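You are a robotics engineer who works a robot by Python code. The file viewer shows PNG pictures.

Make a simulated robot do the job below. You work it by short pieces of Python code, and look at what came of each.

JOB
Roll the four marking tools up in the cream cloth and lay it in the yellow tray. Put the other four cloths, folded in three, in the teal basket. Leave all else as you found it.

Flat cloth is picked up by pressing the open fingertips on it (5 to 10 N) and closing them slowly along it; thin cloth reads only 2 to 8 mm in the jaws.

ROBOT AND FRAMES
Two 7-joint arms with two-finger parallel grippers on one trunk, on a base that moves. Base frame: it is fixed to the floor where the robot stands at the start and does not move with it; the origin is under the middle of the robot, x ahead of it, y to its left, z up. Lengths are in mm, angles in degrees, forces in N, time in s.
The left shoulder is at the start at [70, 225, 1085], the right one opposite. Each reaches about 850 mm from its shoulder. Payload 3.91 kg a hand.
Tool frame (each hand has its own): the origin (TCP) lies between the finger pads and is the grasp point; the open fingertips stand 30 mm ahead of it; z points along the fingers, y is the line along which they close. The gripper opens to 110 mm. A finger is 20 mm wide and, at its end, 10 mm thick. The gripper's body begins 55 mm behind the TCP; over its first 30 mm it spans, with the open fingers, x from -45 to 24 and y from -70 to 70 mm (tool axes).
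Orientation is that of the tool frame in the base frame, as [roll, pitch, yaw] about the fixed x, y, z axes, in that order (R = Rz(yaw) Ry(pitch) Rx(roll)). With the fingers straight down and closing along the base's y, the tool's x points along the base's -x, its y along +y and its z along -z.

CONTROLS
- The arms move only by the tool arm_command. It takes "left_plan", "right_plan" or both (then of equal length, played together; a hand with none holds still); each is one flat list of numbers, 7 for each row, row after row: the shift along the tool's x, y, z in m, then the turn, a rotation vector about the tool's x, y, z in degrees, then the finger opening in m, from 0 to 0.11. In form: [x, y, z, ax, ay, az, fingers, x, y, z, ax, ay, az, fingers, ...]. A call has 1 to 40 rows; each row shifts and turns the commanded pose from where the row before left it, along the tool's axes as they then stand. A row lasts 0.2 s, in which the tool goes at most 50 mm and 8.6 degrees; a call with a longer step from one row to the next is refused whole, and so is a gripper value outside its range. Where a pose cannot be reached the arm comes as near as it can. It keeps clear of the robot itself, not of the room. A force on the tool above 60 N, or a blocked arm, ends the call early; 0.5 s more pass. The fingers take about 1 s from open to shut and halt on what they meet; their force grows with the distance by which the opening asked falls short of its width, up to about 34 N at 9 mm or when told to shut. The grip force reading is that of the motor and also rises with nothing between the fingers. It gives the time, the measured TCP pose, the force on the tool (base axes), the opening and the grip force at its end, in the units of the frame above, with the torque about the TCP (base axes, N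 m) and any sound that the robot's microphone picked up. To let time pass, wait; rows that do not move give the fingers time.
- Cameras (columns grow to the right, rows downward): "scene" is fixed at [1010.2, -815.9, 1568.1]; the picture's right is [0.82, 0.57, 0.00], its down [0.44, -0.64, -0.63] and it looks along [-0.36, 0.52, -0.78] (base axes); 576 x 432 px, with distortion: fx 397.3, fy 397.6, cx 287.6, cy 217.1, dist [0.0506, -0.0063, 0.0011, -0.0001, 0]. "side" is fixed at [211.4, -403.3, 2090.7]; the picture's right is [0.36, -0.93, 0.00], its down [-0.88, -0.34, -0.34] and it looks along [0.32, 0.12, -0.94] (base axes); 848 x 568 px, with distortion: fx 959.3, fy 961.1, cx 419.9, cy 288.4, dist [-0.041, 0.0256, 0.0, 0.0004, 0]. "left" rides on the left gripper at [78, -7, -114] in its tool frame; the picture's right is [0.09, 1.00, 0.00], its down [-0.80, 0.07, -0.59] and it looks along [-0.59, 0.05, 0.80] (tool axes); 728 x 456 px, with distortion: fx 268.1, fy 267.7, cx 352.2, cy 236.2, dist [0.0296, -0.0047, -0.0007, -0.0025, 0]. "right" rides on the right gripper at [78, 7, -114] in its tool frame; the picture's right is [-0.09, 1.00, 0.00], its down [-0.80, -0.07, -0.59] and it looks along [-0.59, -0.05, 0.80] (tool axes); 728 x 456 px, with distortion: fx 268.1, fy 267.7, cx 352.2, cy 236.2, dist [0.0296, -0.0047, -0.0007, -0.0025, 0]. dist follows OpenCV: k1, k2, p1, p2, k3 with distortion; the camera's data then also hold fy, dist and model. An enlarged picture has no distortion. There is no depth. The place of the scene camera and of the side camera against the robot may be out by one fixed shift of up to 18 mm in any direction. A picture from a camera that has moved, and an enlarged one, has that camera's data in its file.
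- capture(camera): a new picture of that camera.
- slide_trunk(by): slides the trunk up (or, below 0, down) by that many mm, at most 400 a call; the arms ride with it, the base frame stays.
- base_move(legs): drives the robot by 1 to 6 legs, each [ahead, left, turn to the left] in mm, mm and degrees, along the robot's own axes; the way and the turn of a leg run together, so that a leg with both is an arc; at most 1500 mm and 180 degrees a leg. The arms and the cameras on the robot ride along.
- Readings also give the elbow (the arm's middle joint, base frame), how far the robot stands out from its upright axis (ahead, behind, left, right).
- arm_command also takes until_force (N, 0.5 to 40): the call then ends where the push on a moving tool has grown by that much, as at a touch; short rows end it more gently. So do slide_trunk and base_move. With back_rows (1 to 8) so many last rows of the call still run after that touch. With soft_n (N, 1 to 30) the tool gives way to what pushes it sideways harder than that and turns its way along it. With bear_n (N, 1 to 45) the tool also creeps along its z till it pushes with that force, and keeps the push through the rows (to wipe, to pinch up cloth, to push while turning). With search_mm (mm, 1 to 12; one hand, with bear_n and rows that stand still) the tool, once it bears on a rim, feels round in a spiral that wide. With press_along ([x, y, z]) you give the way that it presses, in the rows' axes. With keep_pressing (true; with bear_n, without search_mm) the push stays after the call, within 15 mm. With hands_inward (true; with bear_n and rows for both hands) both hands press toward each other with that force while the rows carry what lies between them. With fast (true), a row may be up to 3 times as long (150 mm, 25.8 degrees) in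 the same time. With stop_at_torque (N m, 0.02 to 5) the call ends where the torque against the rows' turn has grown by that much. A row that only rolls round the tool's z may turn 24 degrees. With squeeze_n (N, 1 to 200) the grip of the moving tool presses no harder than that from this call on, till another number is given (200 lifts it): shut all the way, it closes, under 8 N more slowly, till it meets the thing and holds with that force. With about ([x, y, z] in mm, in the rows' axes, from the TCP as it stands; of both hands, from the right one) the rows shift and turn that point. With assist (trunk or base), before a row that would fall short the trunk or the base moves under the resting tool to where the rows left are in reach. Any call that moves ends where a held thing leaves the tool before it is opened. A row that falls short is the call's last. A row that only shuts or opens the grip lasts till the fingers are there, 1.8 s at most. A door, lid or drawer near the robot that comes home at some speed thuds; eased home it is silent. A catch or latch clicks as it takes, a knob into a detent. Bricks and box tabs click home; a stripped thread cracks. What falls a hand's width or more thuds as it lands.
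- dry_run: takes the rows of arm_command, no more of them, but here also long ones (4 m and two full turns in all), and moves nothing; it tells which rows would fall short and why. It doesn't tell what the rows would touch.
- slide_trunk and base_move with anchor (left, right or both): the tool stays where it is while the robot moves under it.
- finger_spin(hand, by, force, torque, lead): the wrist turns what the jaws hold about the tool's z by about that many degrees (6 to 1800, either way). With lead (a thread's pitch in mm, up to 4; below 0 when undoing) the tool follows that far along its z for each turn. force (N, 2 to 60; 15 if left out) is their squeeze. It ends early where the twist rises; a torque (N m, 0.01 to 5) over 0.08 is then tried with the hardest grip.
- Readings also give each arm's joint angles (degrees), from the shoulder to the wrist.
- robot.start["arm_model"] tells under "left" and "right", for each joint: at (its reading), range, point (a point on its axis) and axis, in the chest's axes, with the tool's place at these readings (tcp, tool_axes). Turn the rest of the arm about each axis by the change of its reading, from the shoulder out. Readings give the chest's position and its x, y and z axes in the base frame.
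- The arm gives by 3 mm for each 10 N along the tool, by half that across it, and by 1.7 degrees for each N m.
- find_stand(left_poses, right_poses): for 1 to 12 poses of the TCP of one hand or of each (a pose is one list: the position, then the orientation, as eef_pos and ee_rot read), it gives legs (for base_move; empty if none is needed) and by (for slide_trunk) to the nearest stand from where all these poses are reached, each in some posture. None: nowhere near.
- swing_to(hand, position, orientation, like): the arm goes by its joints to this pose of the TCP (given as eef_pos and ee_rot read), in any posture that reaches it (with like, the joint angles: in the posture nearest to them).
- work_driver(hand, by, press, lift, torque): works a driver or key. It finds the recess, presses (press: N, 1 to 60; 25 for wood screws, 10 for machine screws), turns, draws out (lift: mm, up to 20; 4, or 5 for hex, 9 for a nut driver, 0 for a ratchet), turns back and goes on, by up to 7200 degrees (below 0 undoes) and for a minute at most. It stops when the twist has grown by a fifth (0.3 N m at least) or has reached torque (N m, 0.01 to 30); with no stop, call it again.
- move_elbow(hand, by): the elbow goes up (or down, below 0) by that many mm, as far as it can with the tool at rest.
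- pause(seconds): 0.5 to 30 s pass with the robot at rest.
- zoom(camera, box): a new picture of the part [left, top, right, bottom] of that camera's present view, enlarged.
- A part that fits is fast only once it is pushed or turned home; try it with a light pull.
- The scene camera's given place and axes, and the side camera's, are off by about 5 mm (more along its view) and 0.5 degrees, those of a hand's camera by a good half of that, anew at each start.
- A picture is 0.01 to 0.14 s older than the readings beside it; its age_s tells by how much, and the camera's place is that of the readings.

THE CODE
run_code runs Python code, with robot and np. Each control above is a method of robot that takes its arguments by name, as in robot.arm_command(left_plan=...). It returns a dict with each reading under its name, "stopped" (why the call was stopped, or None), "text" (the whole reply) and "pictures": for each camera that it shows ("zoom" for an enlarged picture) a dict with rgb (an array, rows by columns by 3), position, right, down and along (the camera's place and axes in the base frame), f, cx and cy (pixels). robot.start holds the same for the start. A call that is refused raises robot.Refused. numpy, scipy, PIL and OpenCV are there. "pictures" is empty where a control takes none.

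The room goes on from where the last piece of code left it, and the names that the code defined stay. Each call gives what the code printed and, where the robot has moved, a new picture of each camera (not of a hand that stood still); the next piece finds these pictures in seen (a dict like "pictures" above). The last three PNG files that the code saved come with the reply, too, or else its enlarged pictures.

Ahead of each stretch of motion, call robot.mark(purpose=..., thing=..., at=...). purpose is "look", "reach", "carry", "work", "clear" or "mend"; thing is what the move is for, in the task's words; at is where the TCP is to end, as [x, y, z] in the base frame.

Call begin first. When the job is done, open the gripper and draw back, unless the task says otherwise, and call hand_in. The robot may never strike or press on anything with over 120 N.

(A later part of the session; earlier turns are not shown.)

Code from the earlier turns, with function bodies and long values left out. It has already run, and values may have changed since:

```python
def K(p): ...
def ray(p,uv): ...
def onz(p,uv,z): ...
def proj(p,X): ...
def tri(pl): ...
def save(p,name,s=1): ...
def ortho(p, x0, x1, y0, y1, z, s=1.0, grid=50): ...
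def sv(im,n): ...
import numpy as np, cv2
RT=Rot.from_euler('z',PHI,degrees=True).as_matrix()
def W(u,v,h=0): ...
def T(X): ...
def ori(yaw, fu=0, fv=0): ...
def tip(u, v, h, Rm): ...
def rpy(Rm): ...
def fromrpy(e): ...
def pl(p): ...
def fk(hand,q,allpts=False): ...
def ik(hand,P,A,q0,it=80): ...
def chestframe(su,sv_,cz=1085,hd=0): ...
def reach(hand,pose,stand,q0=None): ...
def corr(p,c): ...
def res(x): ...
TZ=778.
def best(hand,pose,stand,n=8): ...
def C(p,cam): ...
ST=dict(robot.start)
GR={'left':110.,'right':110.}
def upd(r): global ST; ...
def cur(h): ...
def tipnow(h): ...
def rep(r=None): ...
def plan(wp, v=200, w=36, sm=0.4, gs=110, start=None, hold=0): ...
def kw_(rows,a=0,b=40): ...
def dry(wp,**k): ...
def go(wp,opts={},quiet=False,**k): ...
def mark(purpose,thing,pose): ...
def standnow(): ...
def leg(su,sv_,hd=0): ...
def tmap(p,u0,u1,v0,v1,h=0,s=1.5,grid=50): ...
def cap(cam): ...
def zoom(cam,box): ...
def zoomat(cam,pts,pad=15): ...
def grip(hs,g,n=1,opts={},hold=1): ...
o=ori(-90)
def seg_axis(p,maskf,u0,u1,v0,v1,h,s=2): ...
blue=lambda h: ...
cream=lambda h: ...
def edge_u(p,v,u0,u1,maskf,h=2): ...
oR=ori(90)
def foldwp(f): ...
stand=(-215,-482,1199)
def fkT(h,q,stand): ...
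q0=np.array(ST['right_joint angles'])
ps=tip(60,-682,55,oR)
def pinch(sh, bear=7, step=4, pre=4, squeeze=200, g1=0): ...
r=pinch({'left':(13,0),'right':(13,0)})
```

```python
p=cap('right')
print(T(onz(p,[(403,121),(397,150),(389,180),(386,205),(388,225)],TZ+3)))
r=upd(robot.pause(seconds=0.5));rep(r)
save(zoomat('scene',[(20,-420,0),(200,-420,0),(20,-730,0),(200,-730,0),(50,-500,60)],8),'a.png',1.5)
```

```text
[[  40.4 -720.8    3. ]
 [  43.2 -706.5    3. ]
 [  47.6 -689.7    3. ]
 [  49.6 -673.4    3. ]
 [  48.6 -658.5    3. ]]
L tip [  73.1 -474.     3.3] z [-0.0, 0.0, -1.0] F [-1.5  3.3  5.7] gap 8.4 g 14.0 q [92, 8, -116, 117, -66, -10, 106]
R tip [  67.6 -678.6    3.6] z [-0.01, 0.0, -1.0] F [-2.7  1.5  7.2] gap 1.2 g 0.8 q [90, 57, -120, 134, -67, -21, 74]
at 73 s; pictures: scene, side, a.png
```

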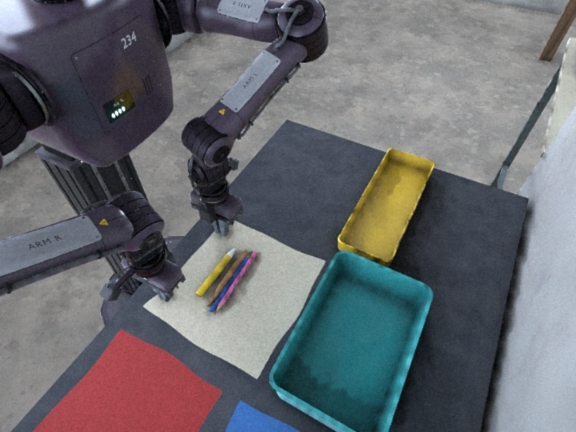

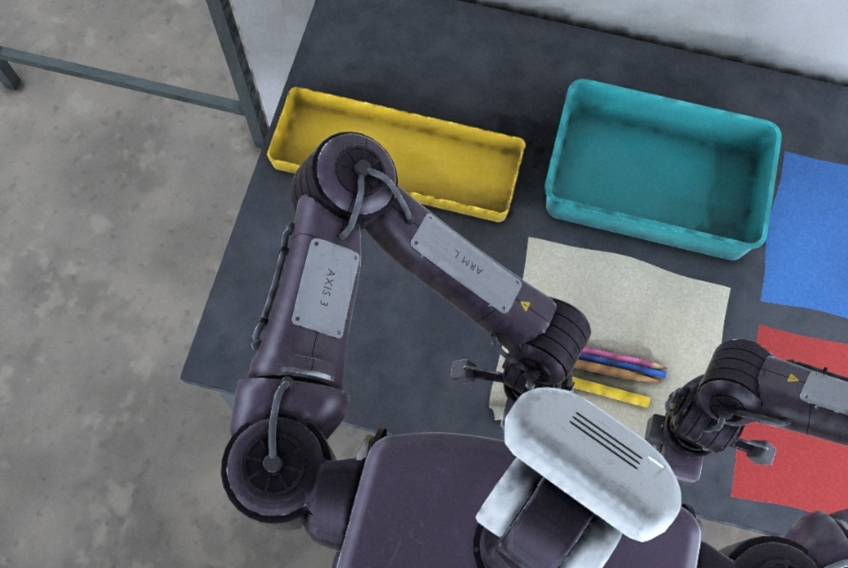

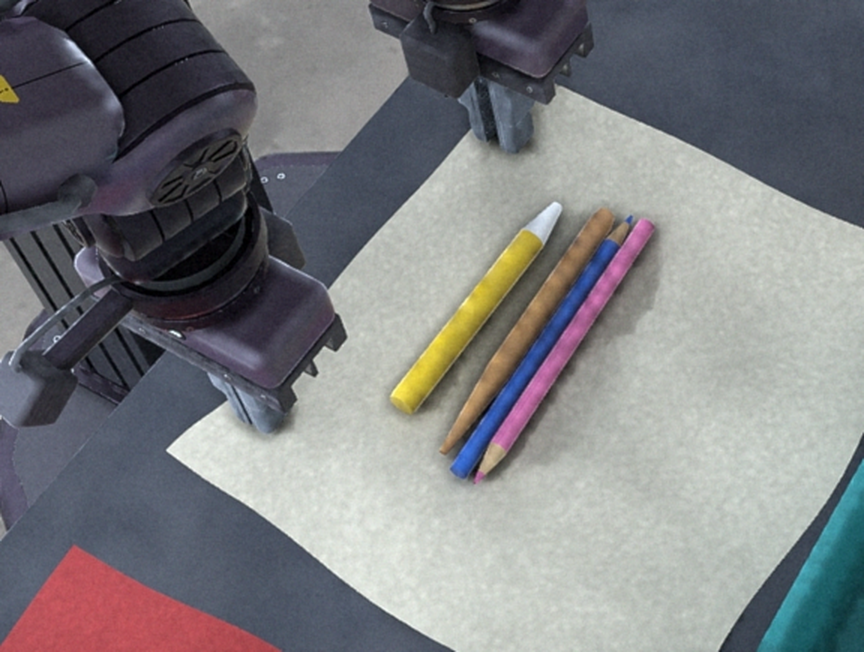

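```python
mark('mend','near edge of the cream cloth',tip(70,-679,3,oR))
r=go({'right':[(tip(67.5,-679,10,oR),0,40),(tip(70,-679,10,oR),44,40)]},hold=1)
p=cap('right');save(zoom('right',[230,90,480,290]),'b.png')
print(edge_u(p,-700,10,90,cream,3),edge_u(p,-715,10,90,cream,3),edge_u(p,-692,10,90,cream,3))
```

```text
| right joints allow a turn about the tool's z of: [100.0, -250.0]
L tip [  73.7 -474.1    3.3] z [-0.0, 0.0, -1.0] F [-1.2  3.9  5.8] gap 8.4 g 14.0 q [92, 8, -116, 117, -66, -10, 106]
R tip [  71.8 -679.5    8. ] z [0.01, -0.01, -1.0] F [-1.2  0.6 -0.3] gap 44.1 g 0.1 q [90, 56, -120, 135, -68, -21, 75]
(np.float64(33.5), np.float64(90.0)) (np.float64(31.5), np.float64(90.0)) (np.float64(36.5), np.float64(90.0))
at 75 s; pictures: scene, right, side, b.png
```

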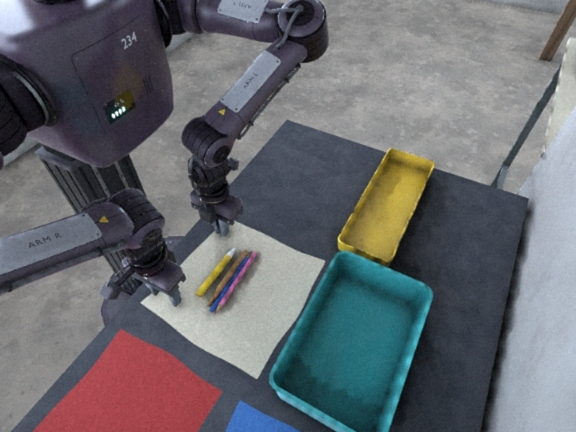

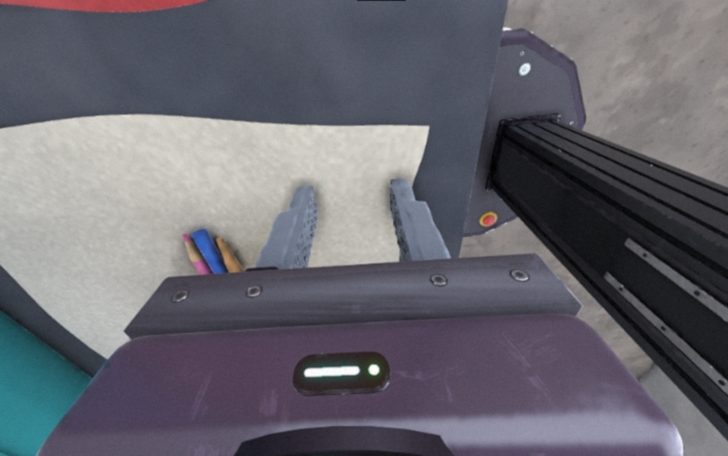

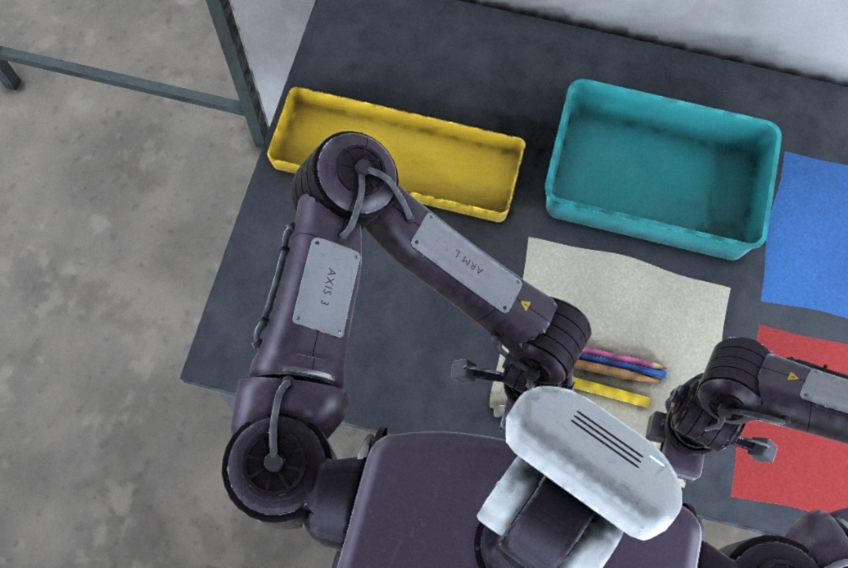

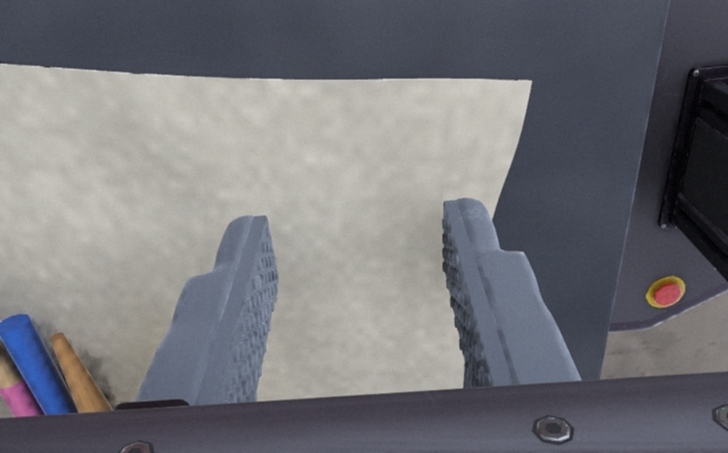

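```python
mark('work','near edge of the cream cloth',tip(86,-679,2,oR))
r=pinch({'right':(15,0)},bear=8,step=6.3,pre=5)
save(zoom('right',[230,90,480,290]),'b.png')
```

```text
| right joints allow a turn about the tool's z of: [100.0, -250.0]
L tip [  73.6 -474.2    3.3] z [-0.0, 0.0, -1.0] F [-0.7  4.1  6.3] gap 8.4 g 14.0 q [92, 8, -116, 117, -66, -10, 106]
R tip [  84.8 -679.3    3.6] z [0.0, -0.0, -1.0] F [-2.1  1.6  7.1] gap 6.7 g 4.3 q [90, 56, -119, 132, -67, -20, 73]
at 78 s; pictures: scene, right, side, b.png
```

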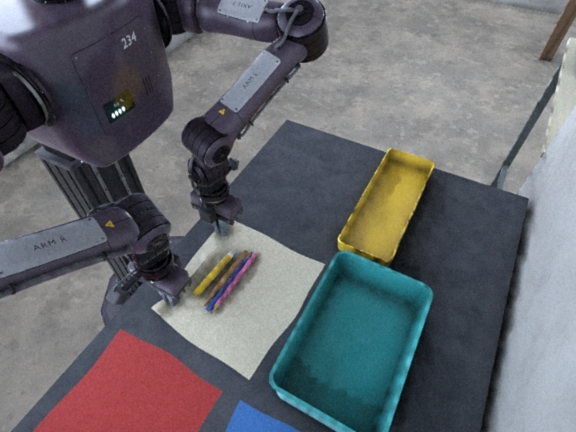

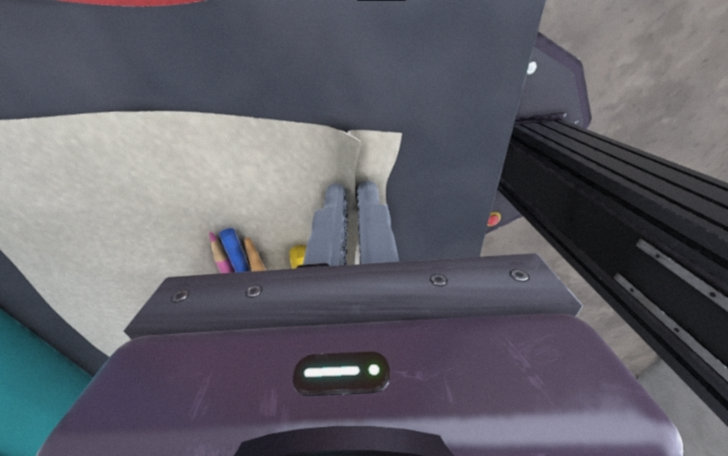

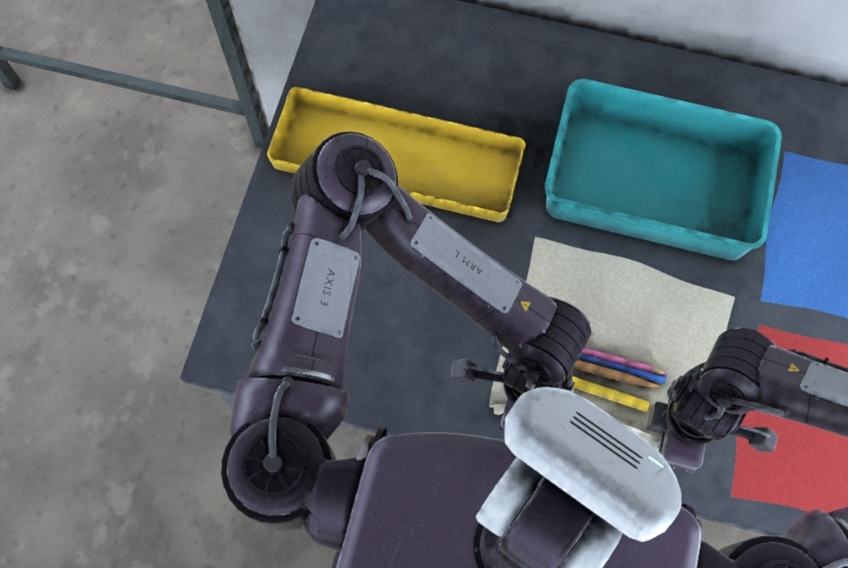

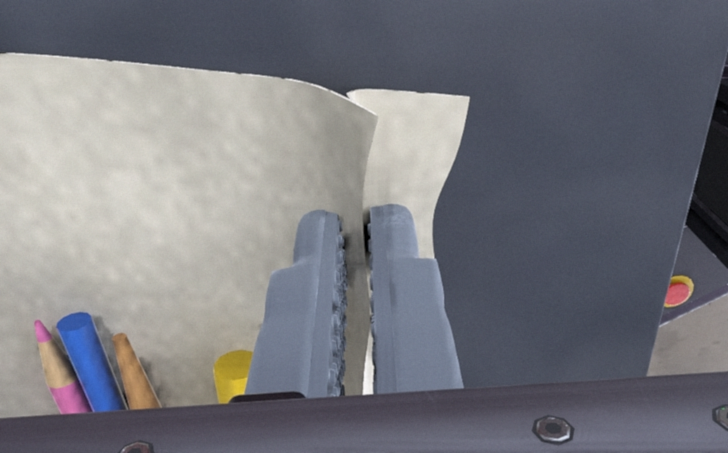

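```python
r=grip(['left','right'],0,opts=dict(squeeze_n=200),hold=1);rep(r)
```

```text
| left joints allow a turn about the tool's z of: [250.0, -70.0]
  | right joints allow a turn about the tool's z of: [100.0, -250.0]
L tip [  73.6 -474.2    3.3] z [-0.0, 0.0, -1.0] F [-0.5  4.1  6.1] gap 8.4 g 13.8 q [92, 8, -116, 117, -66, -10, 106]
R tip [  84.9 -679.3    3.6] z [0.0, -0.0, -1.0] F [-2.1  1.8  7.2] gap 6.7 g 4.4 q [90, 56, -119, 132, -67, -20, 73]
at 78 s; pictures: scene, side
```

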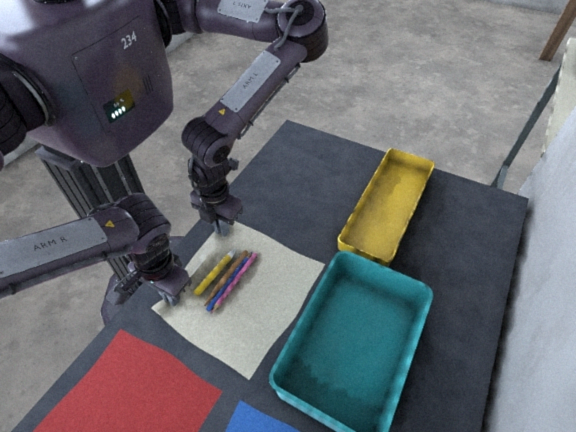

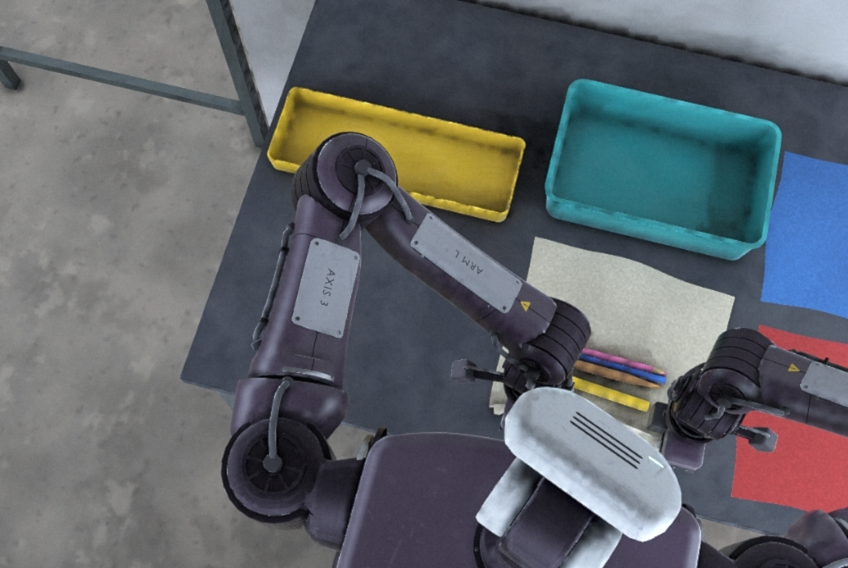

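```python
mark('work','cream cloth over the marking tools',tip(178,-472,22,ori(-90,-35)))
f=-35
wp={'left':[(tip(78,-473,22,ori(-90,-2)),0),(tip(98,-472,47,ori(-90,-9)),0),(tip(130,-472,54,ori(-90,-19)),0),(tip(162,-472,40,ori(-90,-29)),0),(tip(178,-472,22,ori(-90,f)),0)],
    'right':[(tip(86,-680,18,ori(90,-2)),0),(tip(98,-681,35,ori(90,-9)),0),(tip(120,-681,42,ori(90,-19)),0),(tip(142,-681,34,ori(90,-29)),0),(tip(153,-681,23,ori(90,f)),0)]}
r=go(wp,v=70)
def look(name='a.png',u0=20,u1=260,v0=-740,v1=-410,hh=50,s=1.5):
    z=zoomat('scene',[(u0,v1,0),(u1,v1,0),(u0,v0,0),(u1,v0,0),(u0,v1,hh)],5);save(z,name,s);return z
look();save(zoom('left',[230,60,560,290]),'b.png');save(zoom('right',[170,60,500,290]),'c.png')
```

```text
STOPPED: stopped in row 4 (right hand): the held thing left the tool; the commanded pose is now the measured one
  | left joints allow a turn about the tool's z of: [290.0, -70.0]
  | right joints allow a turn about the tool's z of: [100.0, -250.0]
  | stopped in row 4 (right hand): the held thing left the tool; the commanded pose is now the measured one
L tip [  85.6 -470.8   26.9] z [-0.07, -0.01, -1.0] F [1.  3.9 0.8] gap 4.1 g 0.0 q [94, 12, -113, 116, -67, -3, 102]
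R tip [  91.3 -680.7   20.9] z [-0.07, -0.0, -1.0] F [ 0.2  2.3 -0.5] gap 1.7 g 34.0 q [92, 56, -117, 130, -71, -11, 73]
at 79 s; pictures: scene, right, left, side, a.png, b.png, c.png
```

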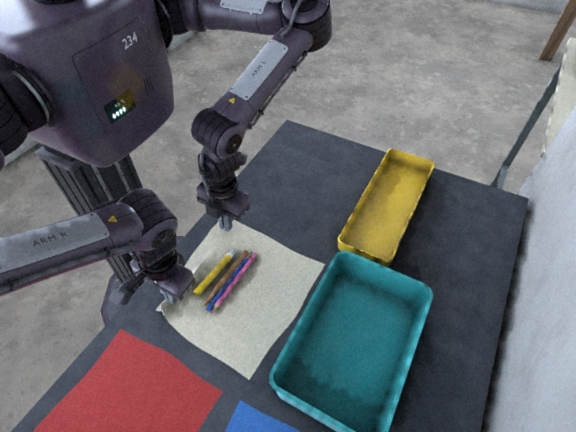

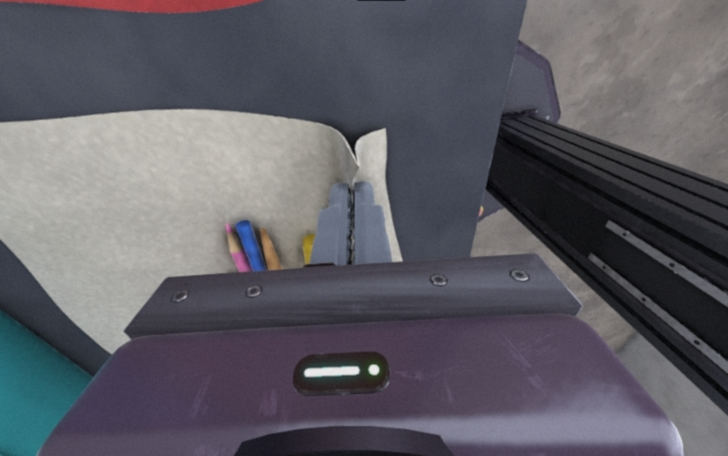

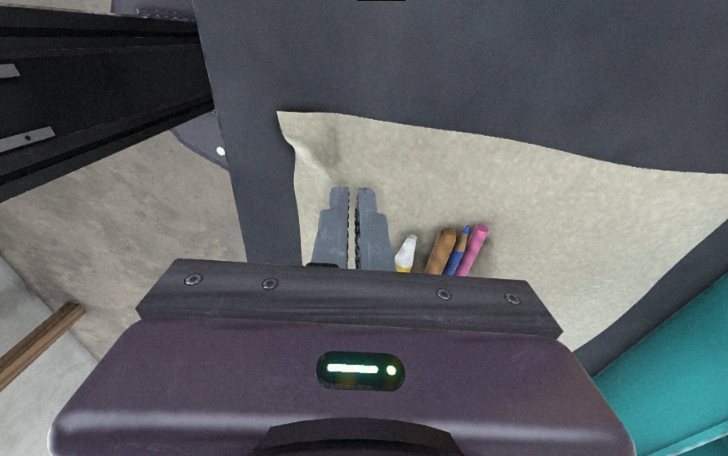

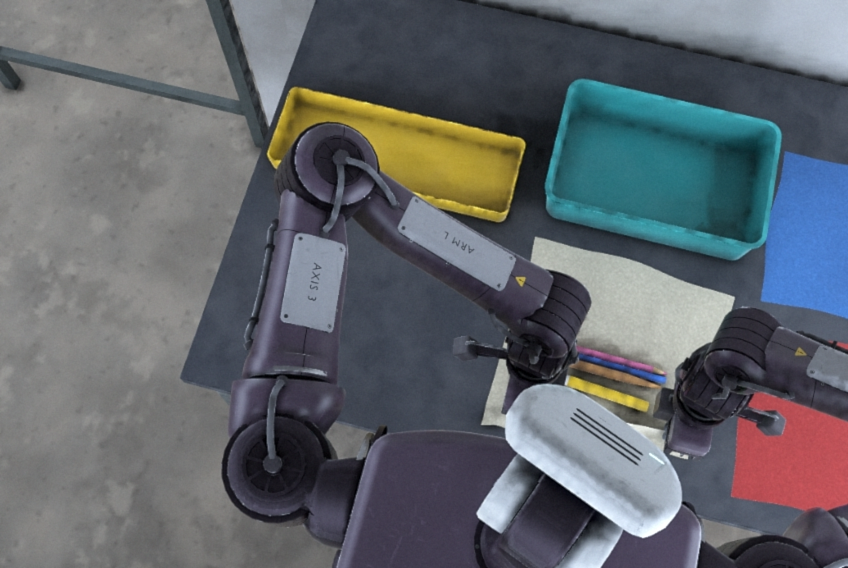

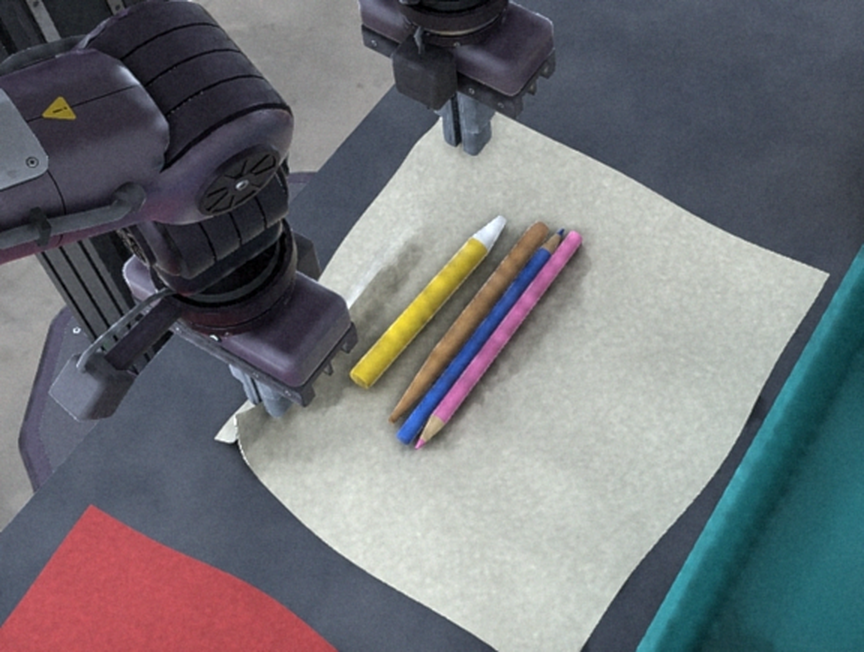

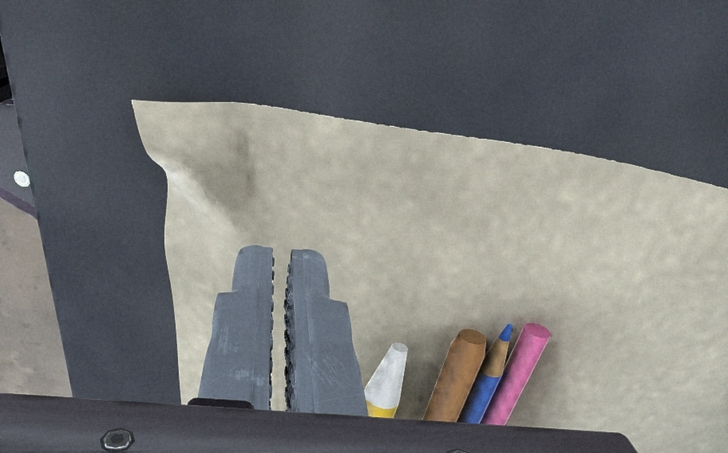

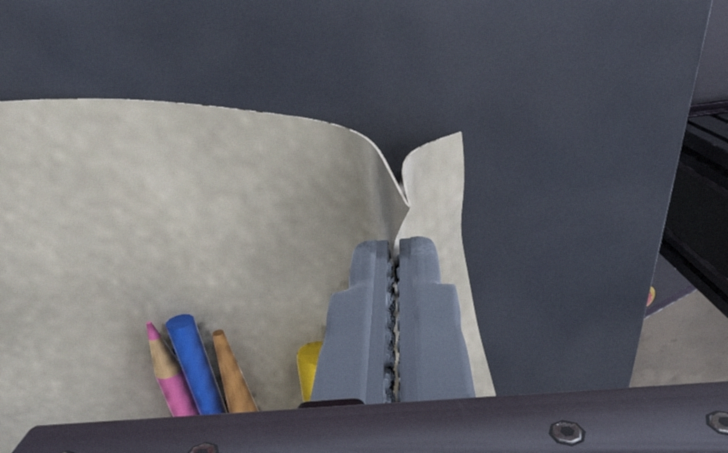

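```python
p=cap('left');print([edge_u(p,v,10,75,cream,3) for v in(-445,-460,-473,-490)])
GR['left']=4
mark('mend','near edge of the cream cloth',tip(76,-473,3,o))
r=go({'left':[(tip(77,-473,14,o),46,40),(tip(77,-473,6,o),46,40)]},hold=1)
save(zoom('left',[230,60,560,290]),'b.png')
```

```text
[(np.float64(37.0), np.float64(75.0)), (np.float64(43.5), np.float64(75.0)), (np.float64(42.0), np.float64(70.5)), (np.float64(43.0), np.float64(66.5))]
  | left joints allow a turn about the tool's z of: [260.0, -70.0]
L tip [  76.9 -473.3    6.5] z [-0.0, 0.0, -1.0] F [1.7 3.4 0.9] gap 46.1 g 0.0 q [92, 9, -115, 117, -67, -10, 105]
R tip [  90.7 -681.2   21.2] z [-0.07, -0.0, -1.0] F [-0.2  2.  -0.6] gap 1.7 g 34.1 q [92, 56, -117, 130, -71, -11, 73]
at 81 s; pictures: scene, left, side, b.png
```

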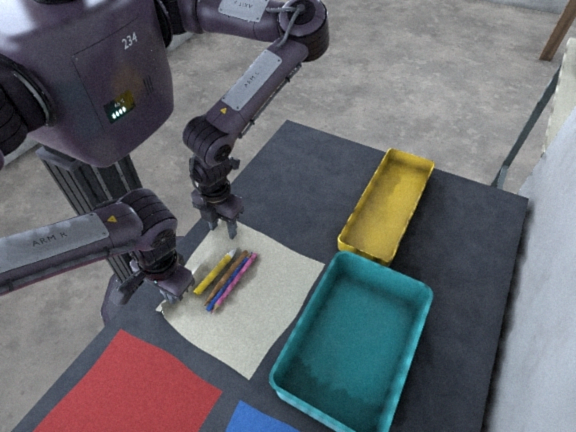

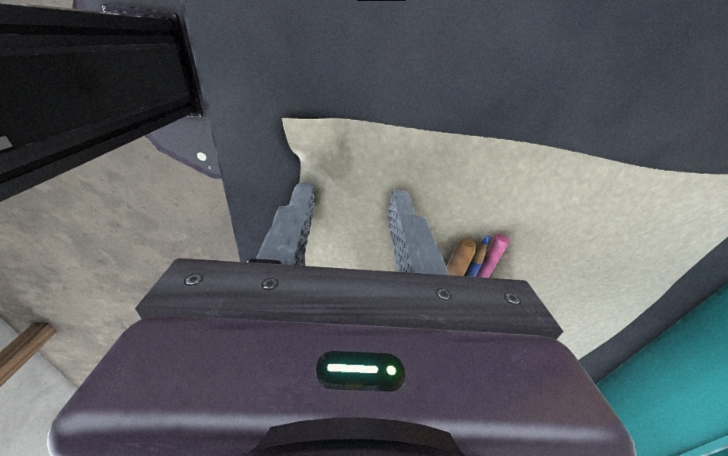

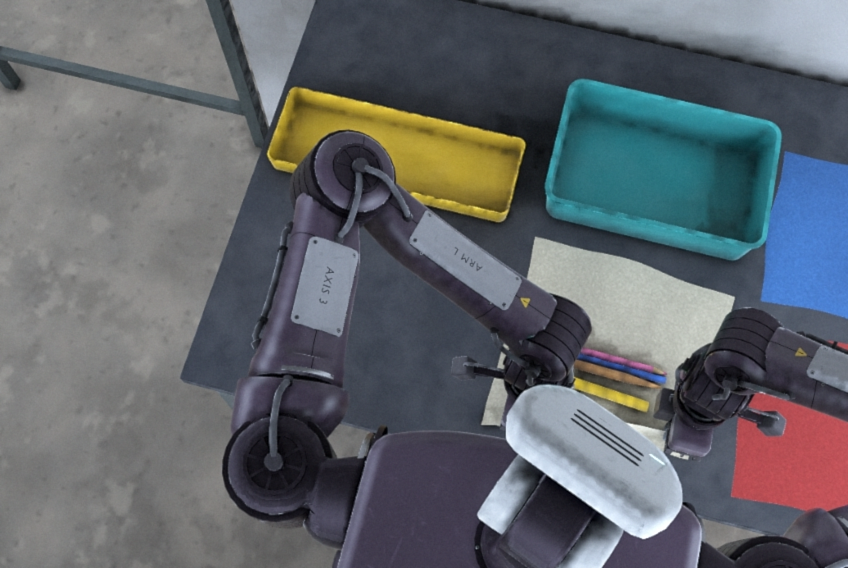

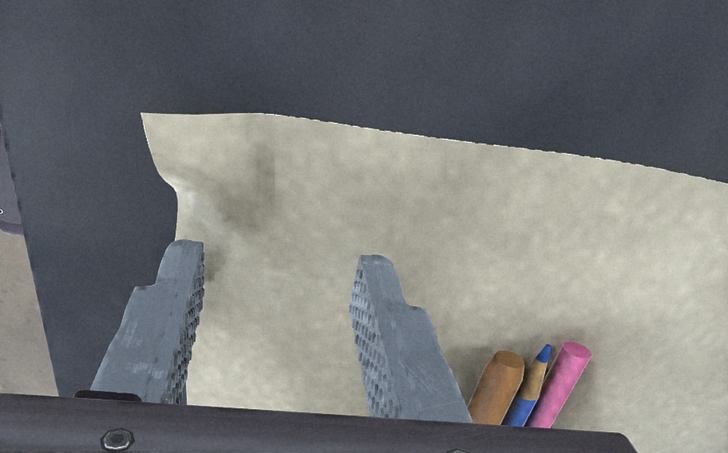

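```python
mark('work','near edge of the cream cloth',tip(92,-473,2,o))
r=pinch({'left':(15,0)},bear=7,step=6.6,pre=4)
save(zoom('left',[230,60,560,290]),'b.png')
```

```text
| left joints allow a turn about the tool's z of: [260.0, -70.0]
L tip [  90.5 -473.9    3.5] z [-0.0, 0.0, -1.0] F [-0.3  2.7  7.9] gap 2.0 g 32.3 q [92, 10, -116, 115, -66, -9, 102]
R tip [  90.4 -681.3   21.2] z [-0.07, -0.0, -1.0] F [-0.2  2.1 -0.4] gap 1.7 g 33.7 q [92, 56, -117, 130, -71, -11, 73]
at 84 s; pictures: scene, left, side, b.png
```

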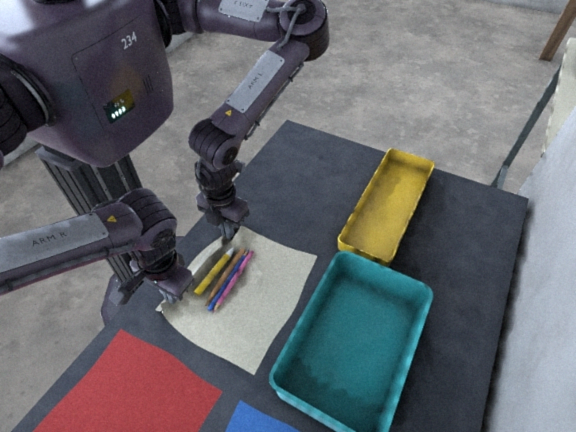

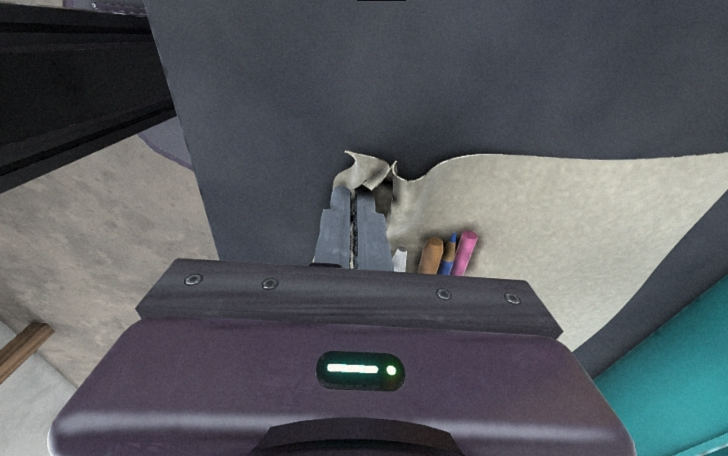

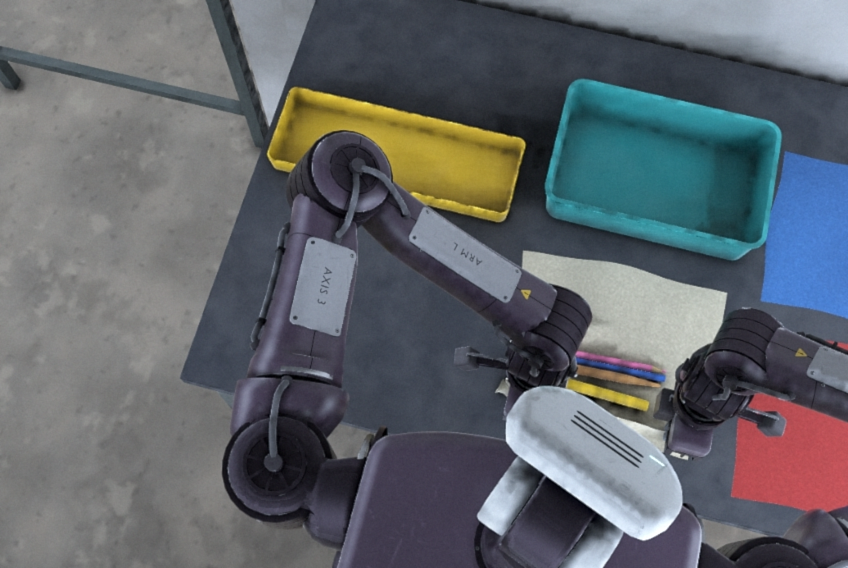

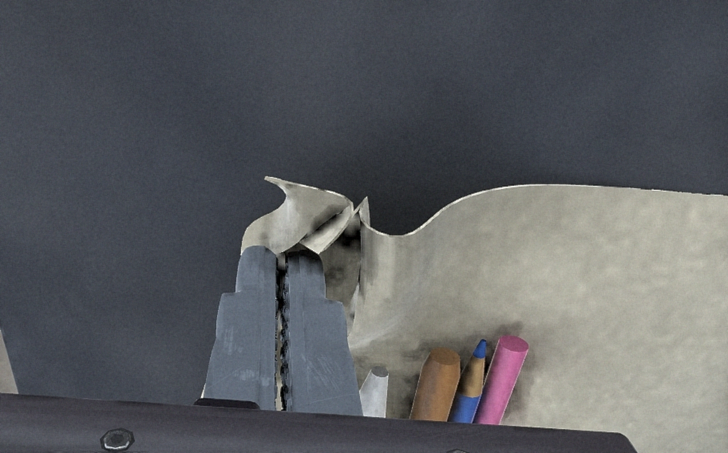

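```python
look('a.png');save(zoom('left',[300,125,450,225]),'b.png');z=zoom('side',[470,230,750,480]);sv(tmap(z,0,360,-780,-380,3,2.2),'c.png')
```

```text
at 84 s; pictures: a.png, b.png, c.png
```

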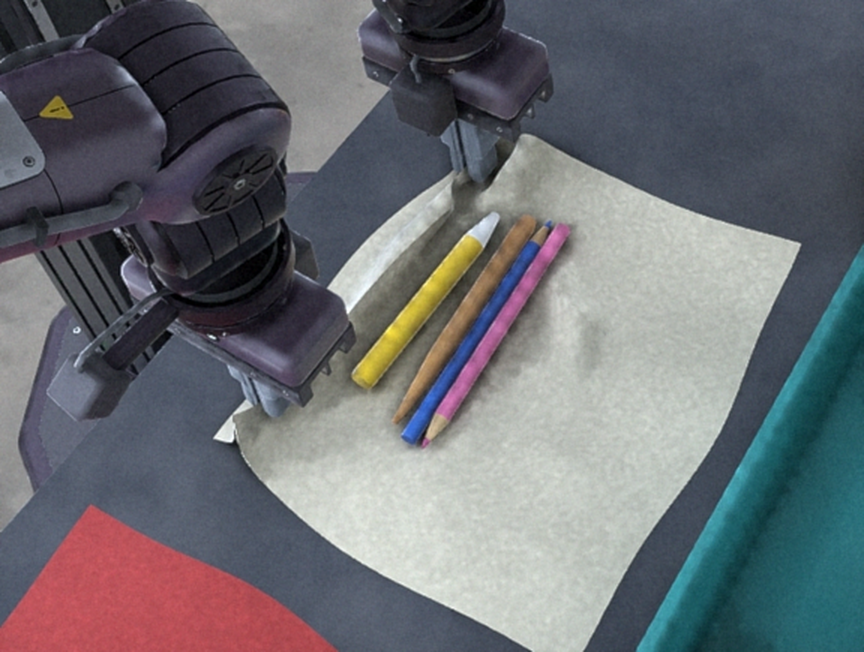

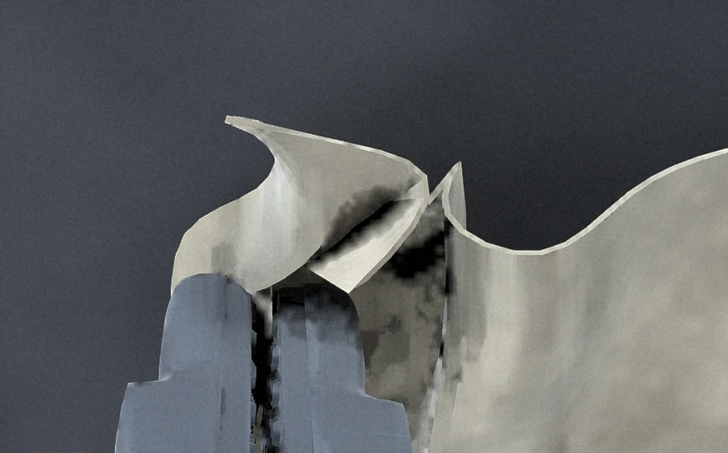

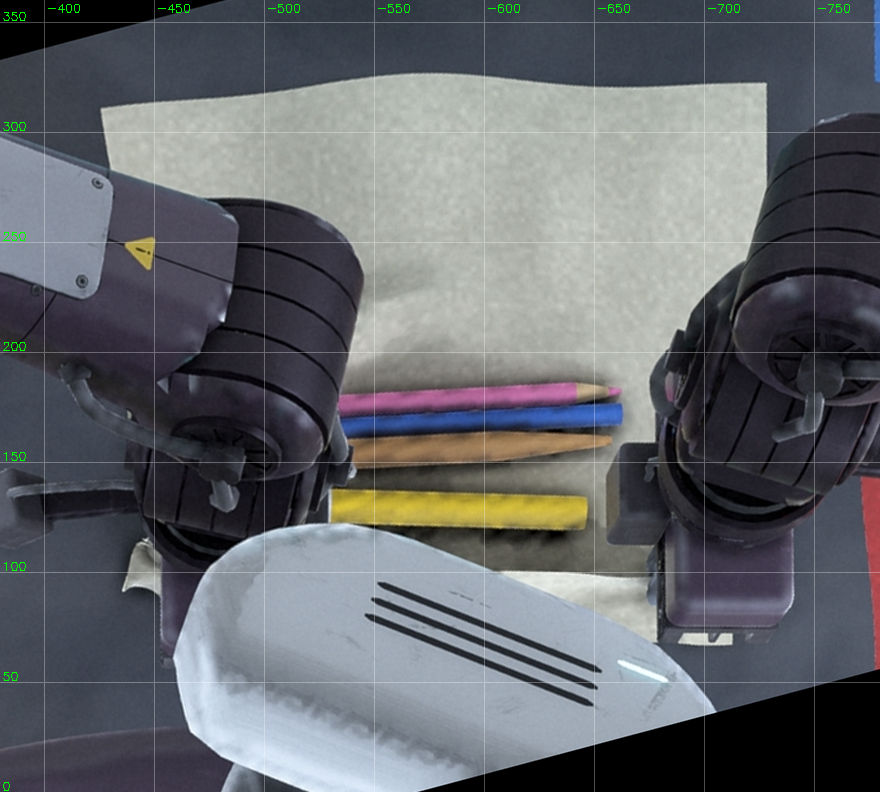

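```python
mark('work','cream cloth over the marking tools',tip(118,-471,52,ori(-90,-17)))
wp={'left':[(tip(92,-473,24,ori(-90,-3)),0),(tip(102,-472,43,ori(-90,-10)),0),(tip(120,-471,50,ori(-90,-18)),0)],
    'right':[(tip(92,-681,26,ori(90,-5)),0),(tip(102,-681,40,ori(90,-10)),0),(tip(120,-682,47,ori(90,-18)),0)]}
r=go(wp,v=60)
look();save(zoom('left',[230,60,560,290]),'b.png');save(zoom('right',[170,60,500,290]),'c.png')
```

```text
| left joints allow a turn about the tool's z of: [280.0, -90.0]
  | right joints allow a turn about the tool's z of: [100.0, -240.0]
L tip [ 121.  -470.1   48.4] z [-0.31, -0.0, -0.95] F [ 1.3  1.3 -0.8] gap 2.0 g 32.3 q [94, 13, -110, 102, -71, 18, 87]
R tip [ 120.9 -681.3   47.2] z [-0.31, 0.0, -0.95] F [-1.1  1.9 -0.8] gap 1.7 g 33.6 q [101, 47, -121, 116, -73, 13, 67]
at 86 s; pictures: scene, right, left, side, a.png, b.png, c.png
```

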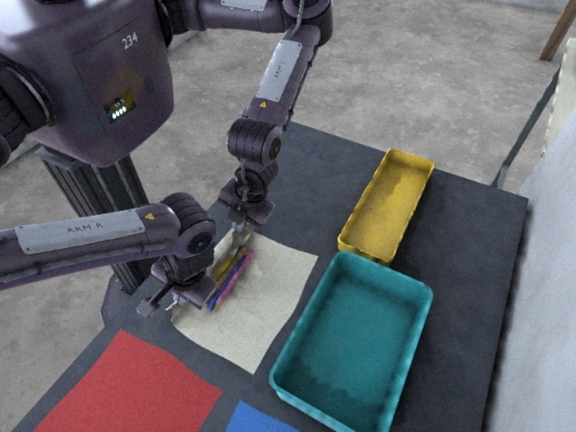

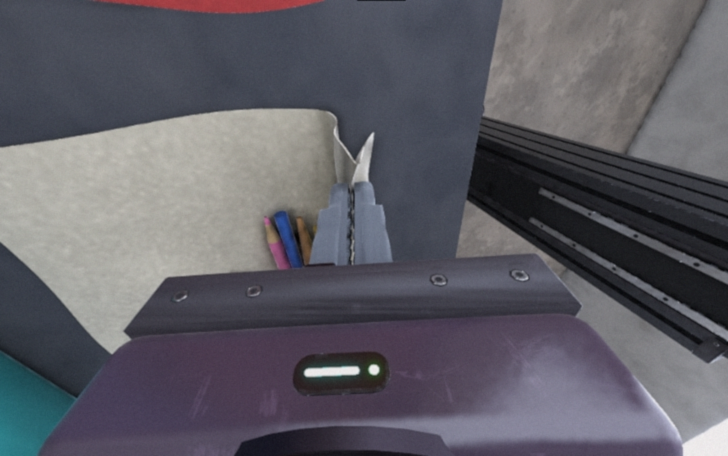

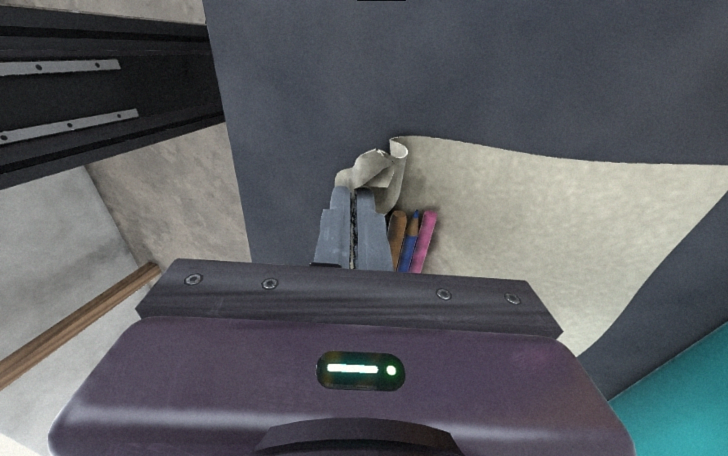

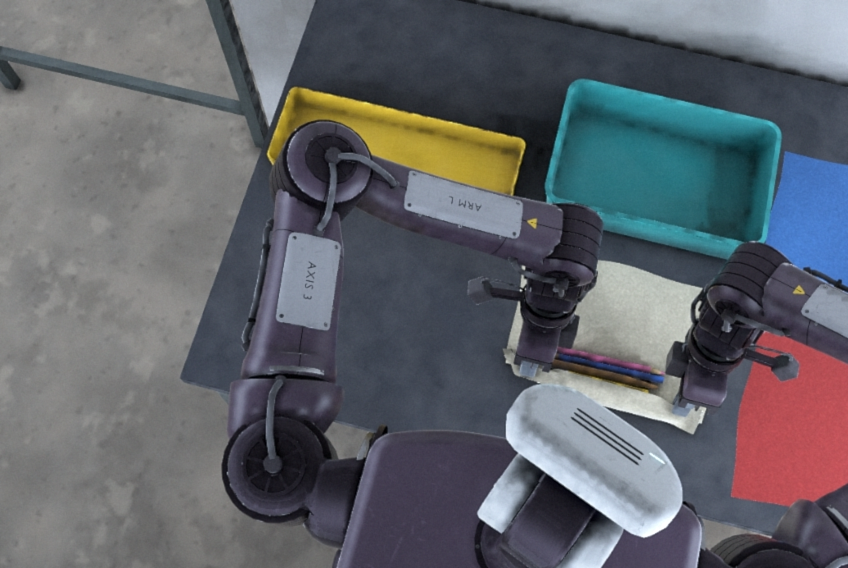

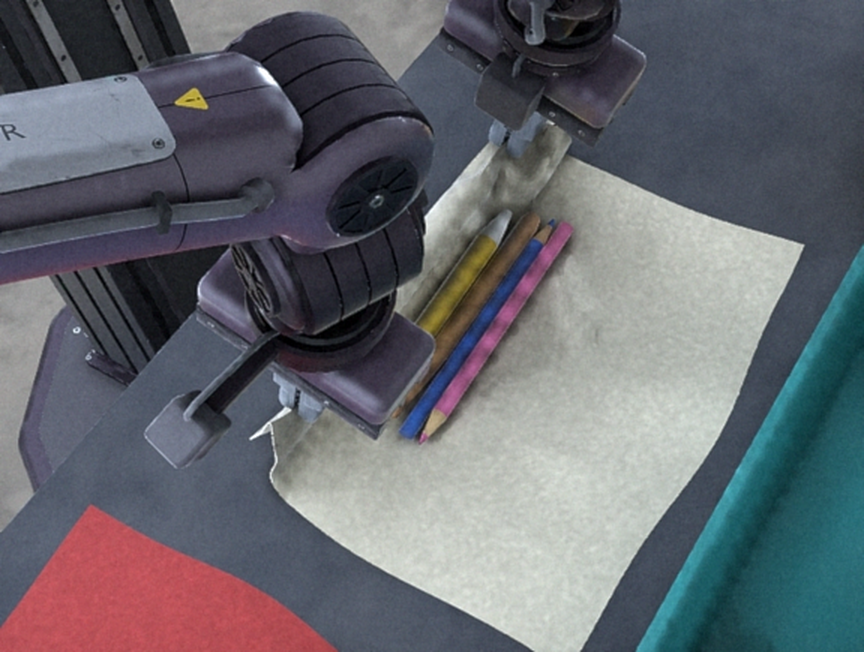

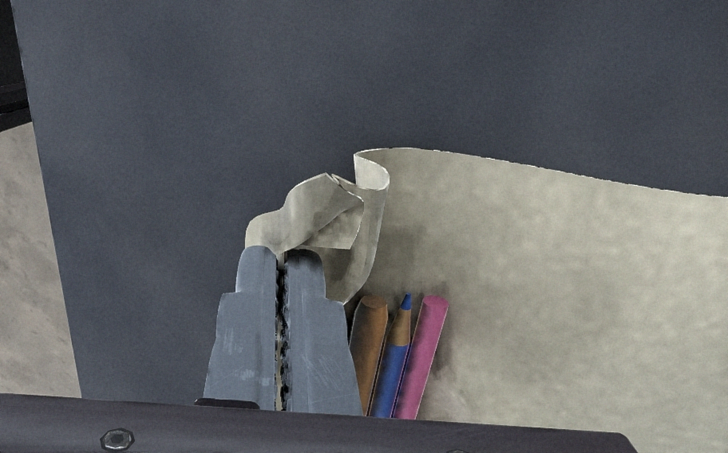

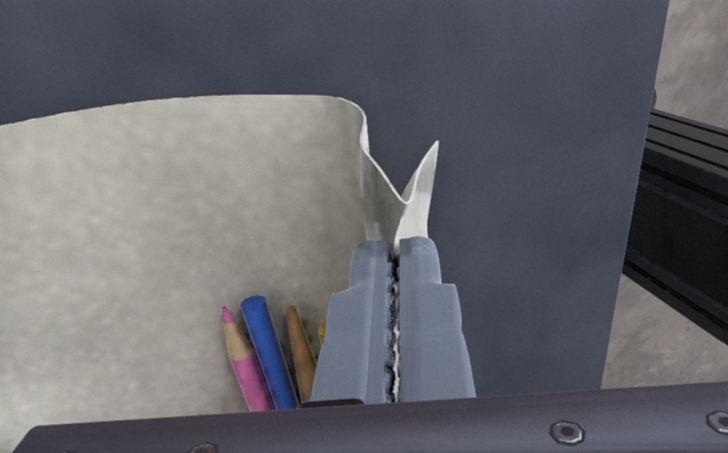

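```python
mark('work','cream cloth over the marking tools',tip(186,-470,22,ori(-90,-35)))
wp={'left':[(tip(150,-470,48,ori(-90,-26)),0),(tip(176,-470,35,ori(-90,-32)),0),(tip(186,-470,23,ori(-90,-35)),0)],
    'right':[(tip(150,-682,46,ori(90,-26)),0),(tip(176,-682,35,ori(90,-32)),0),(tip(186,-682,23,ori(90,-35)),0)]}
r=go(wp,v=60)
look();save(zoom('left',[230,60,560,290]),'b.png');save(zoom('right',[170,60,500,290]),'c.png')
```

```text
| left joints allow a turn about the tool's z of: [260.0, -110.0]
  | right joints allow a turn about the tool's z of: [130.0, -220.0]
L tip [ 187.  -470.2   23.1] z [-0.57, 0.0, -0.82] F [-0.7  1.3  0. ] gap 2.0 g 32.1 q [92, -4, -127, 63, -73, 50, 62]
R tip [ 185.8 -681.6   21.8] z [-0.58, 0.0, -0.82] F [-1.4  0.7 -1.3] gap 1.7 g 33.5 q [98, 23, -133, 79, -75, 42, 48]
at 88 s; pictures: scene, right, left, side, a.png, b.png, c.png
```

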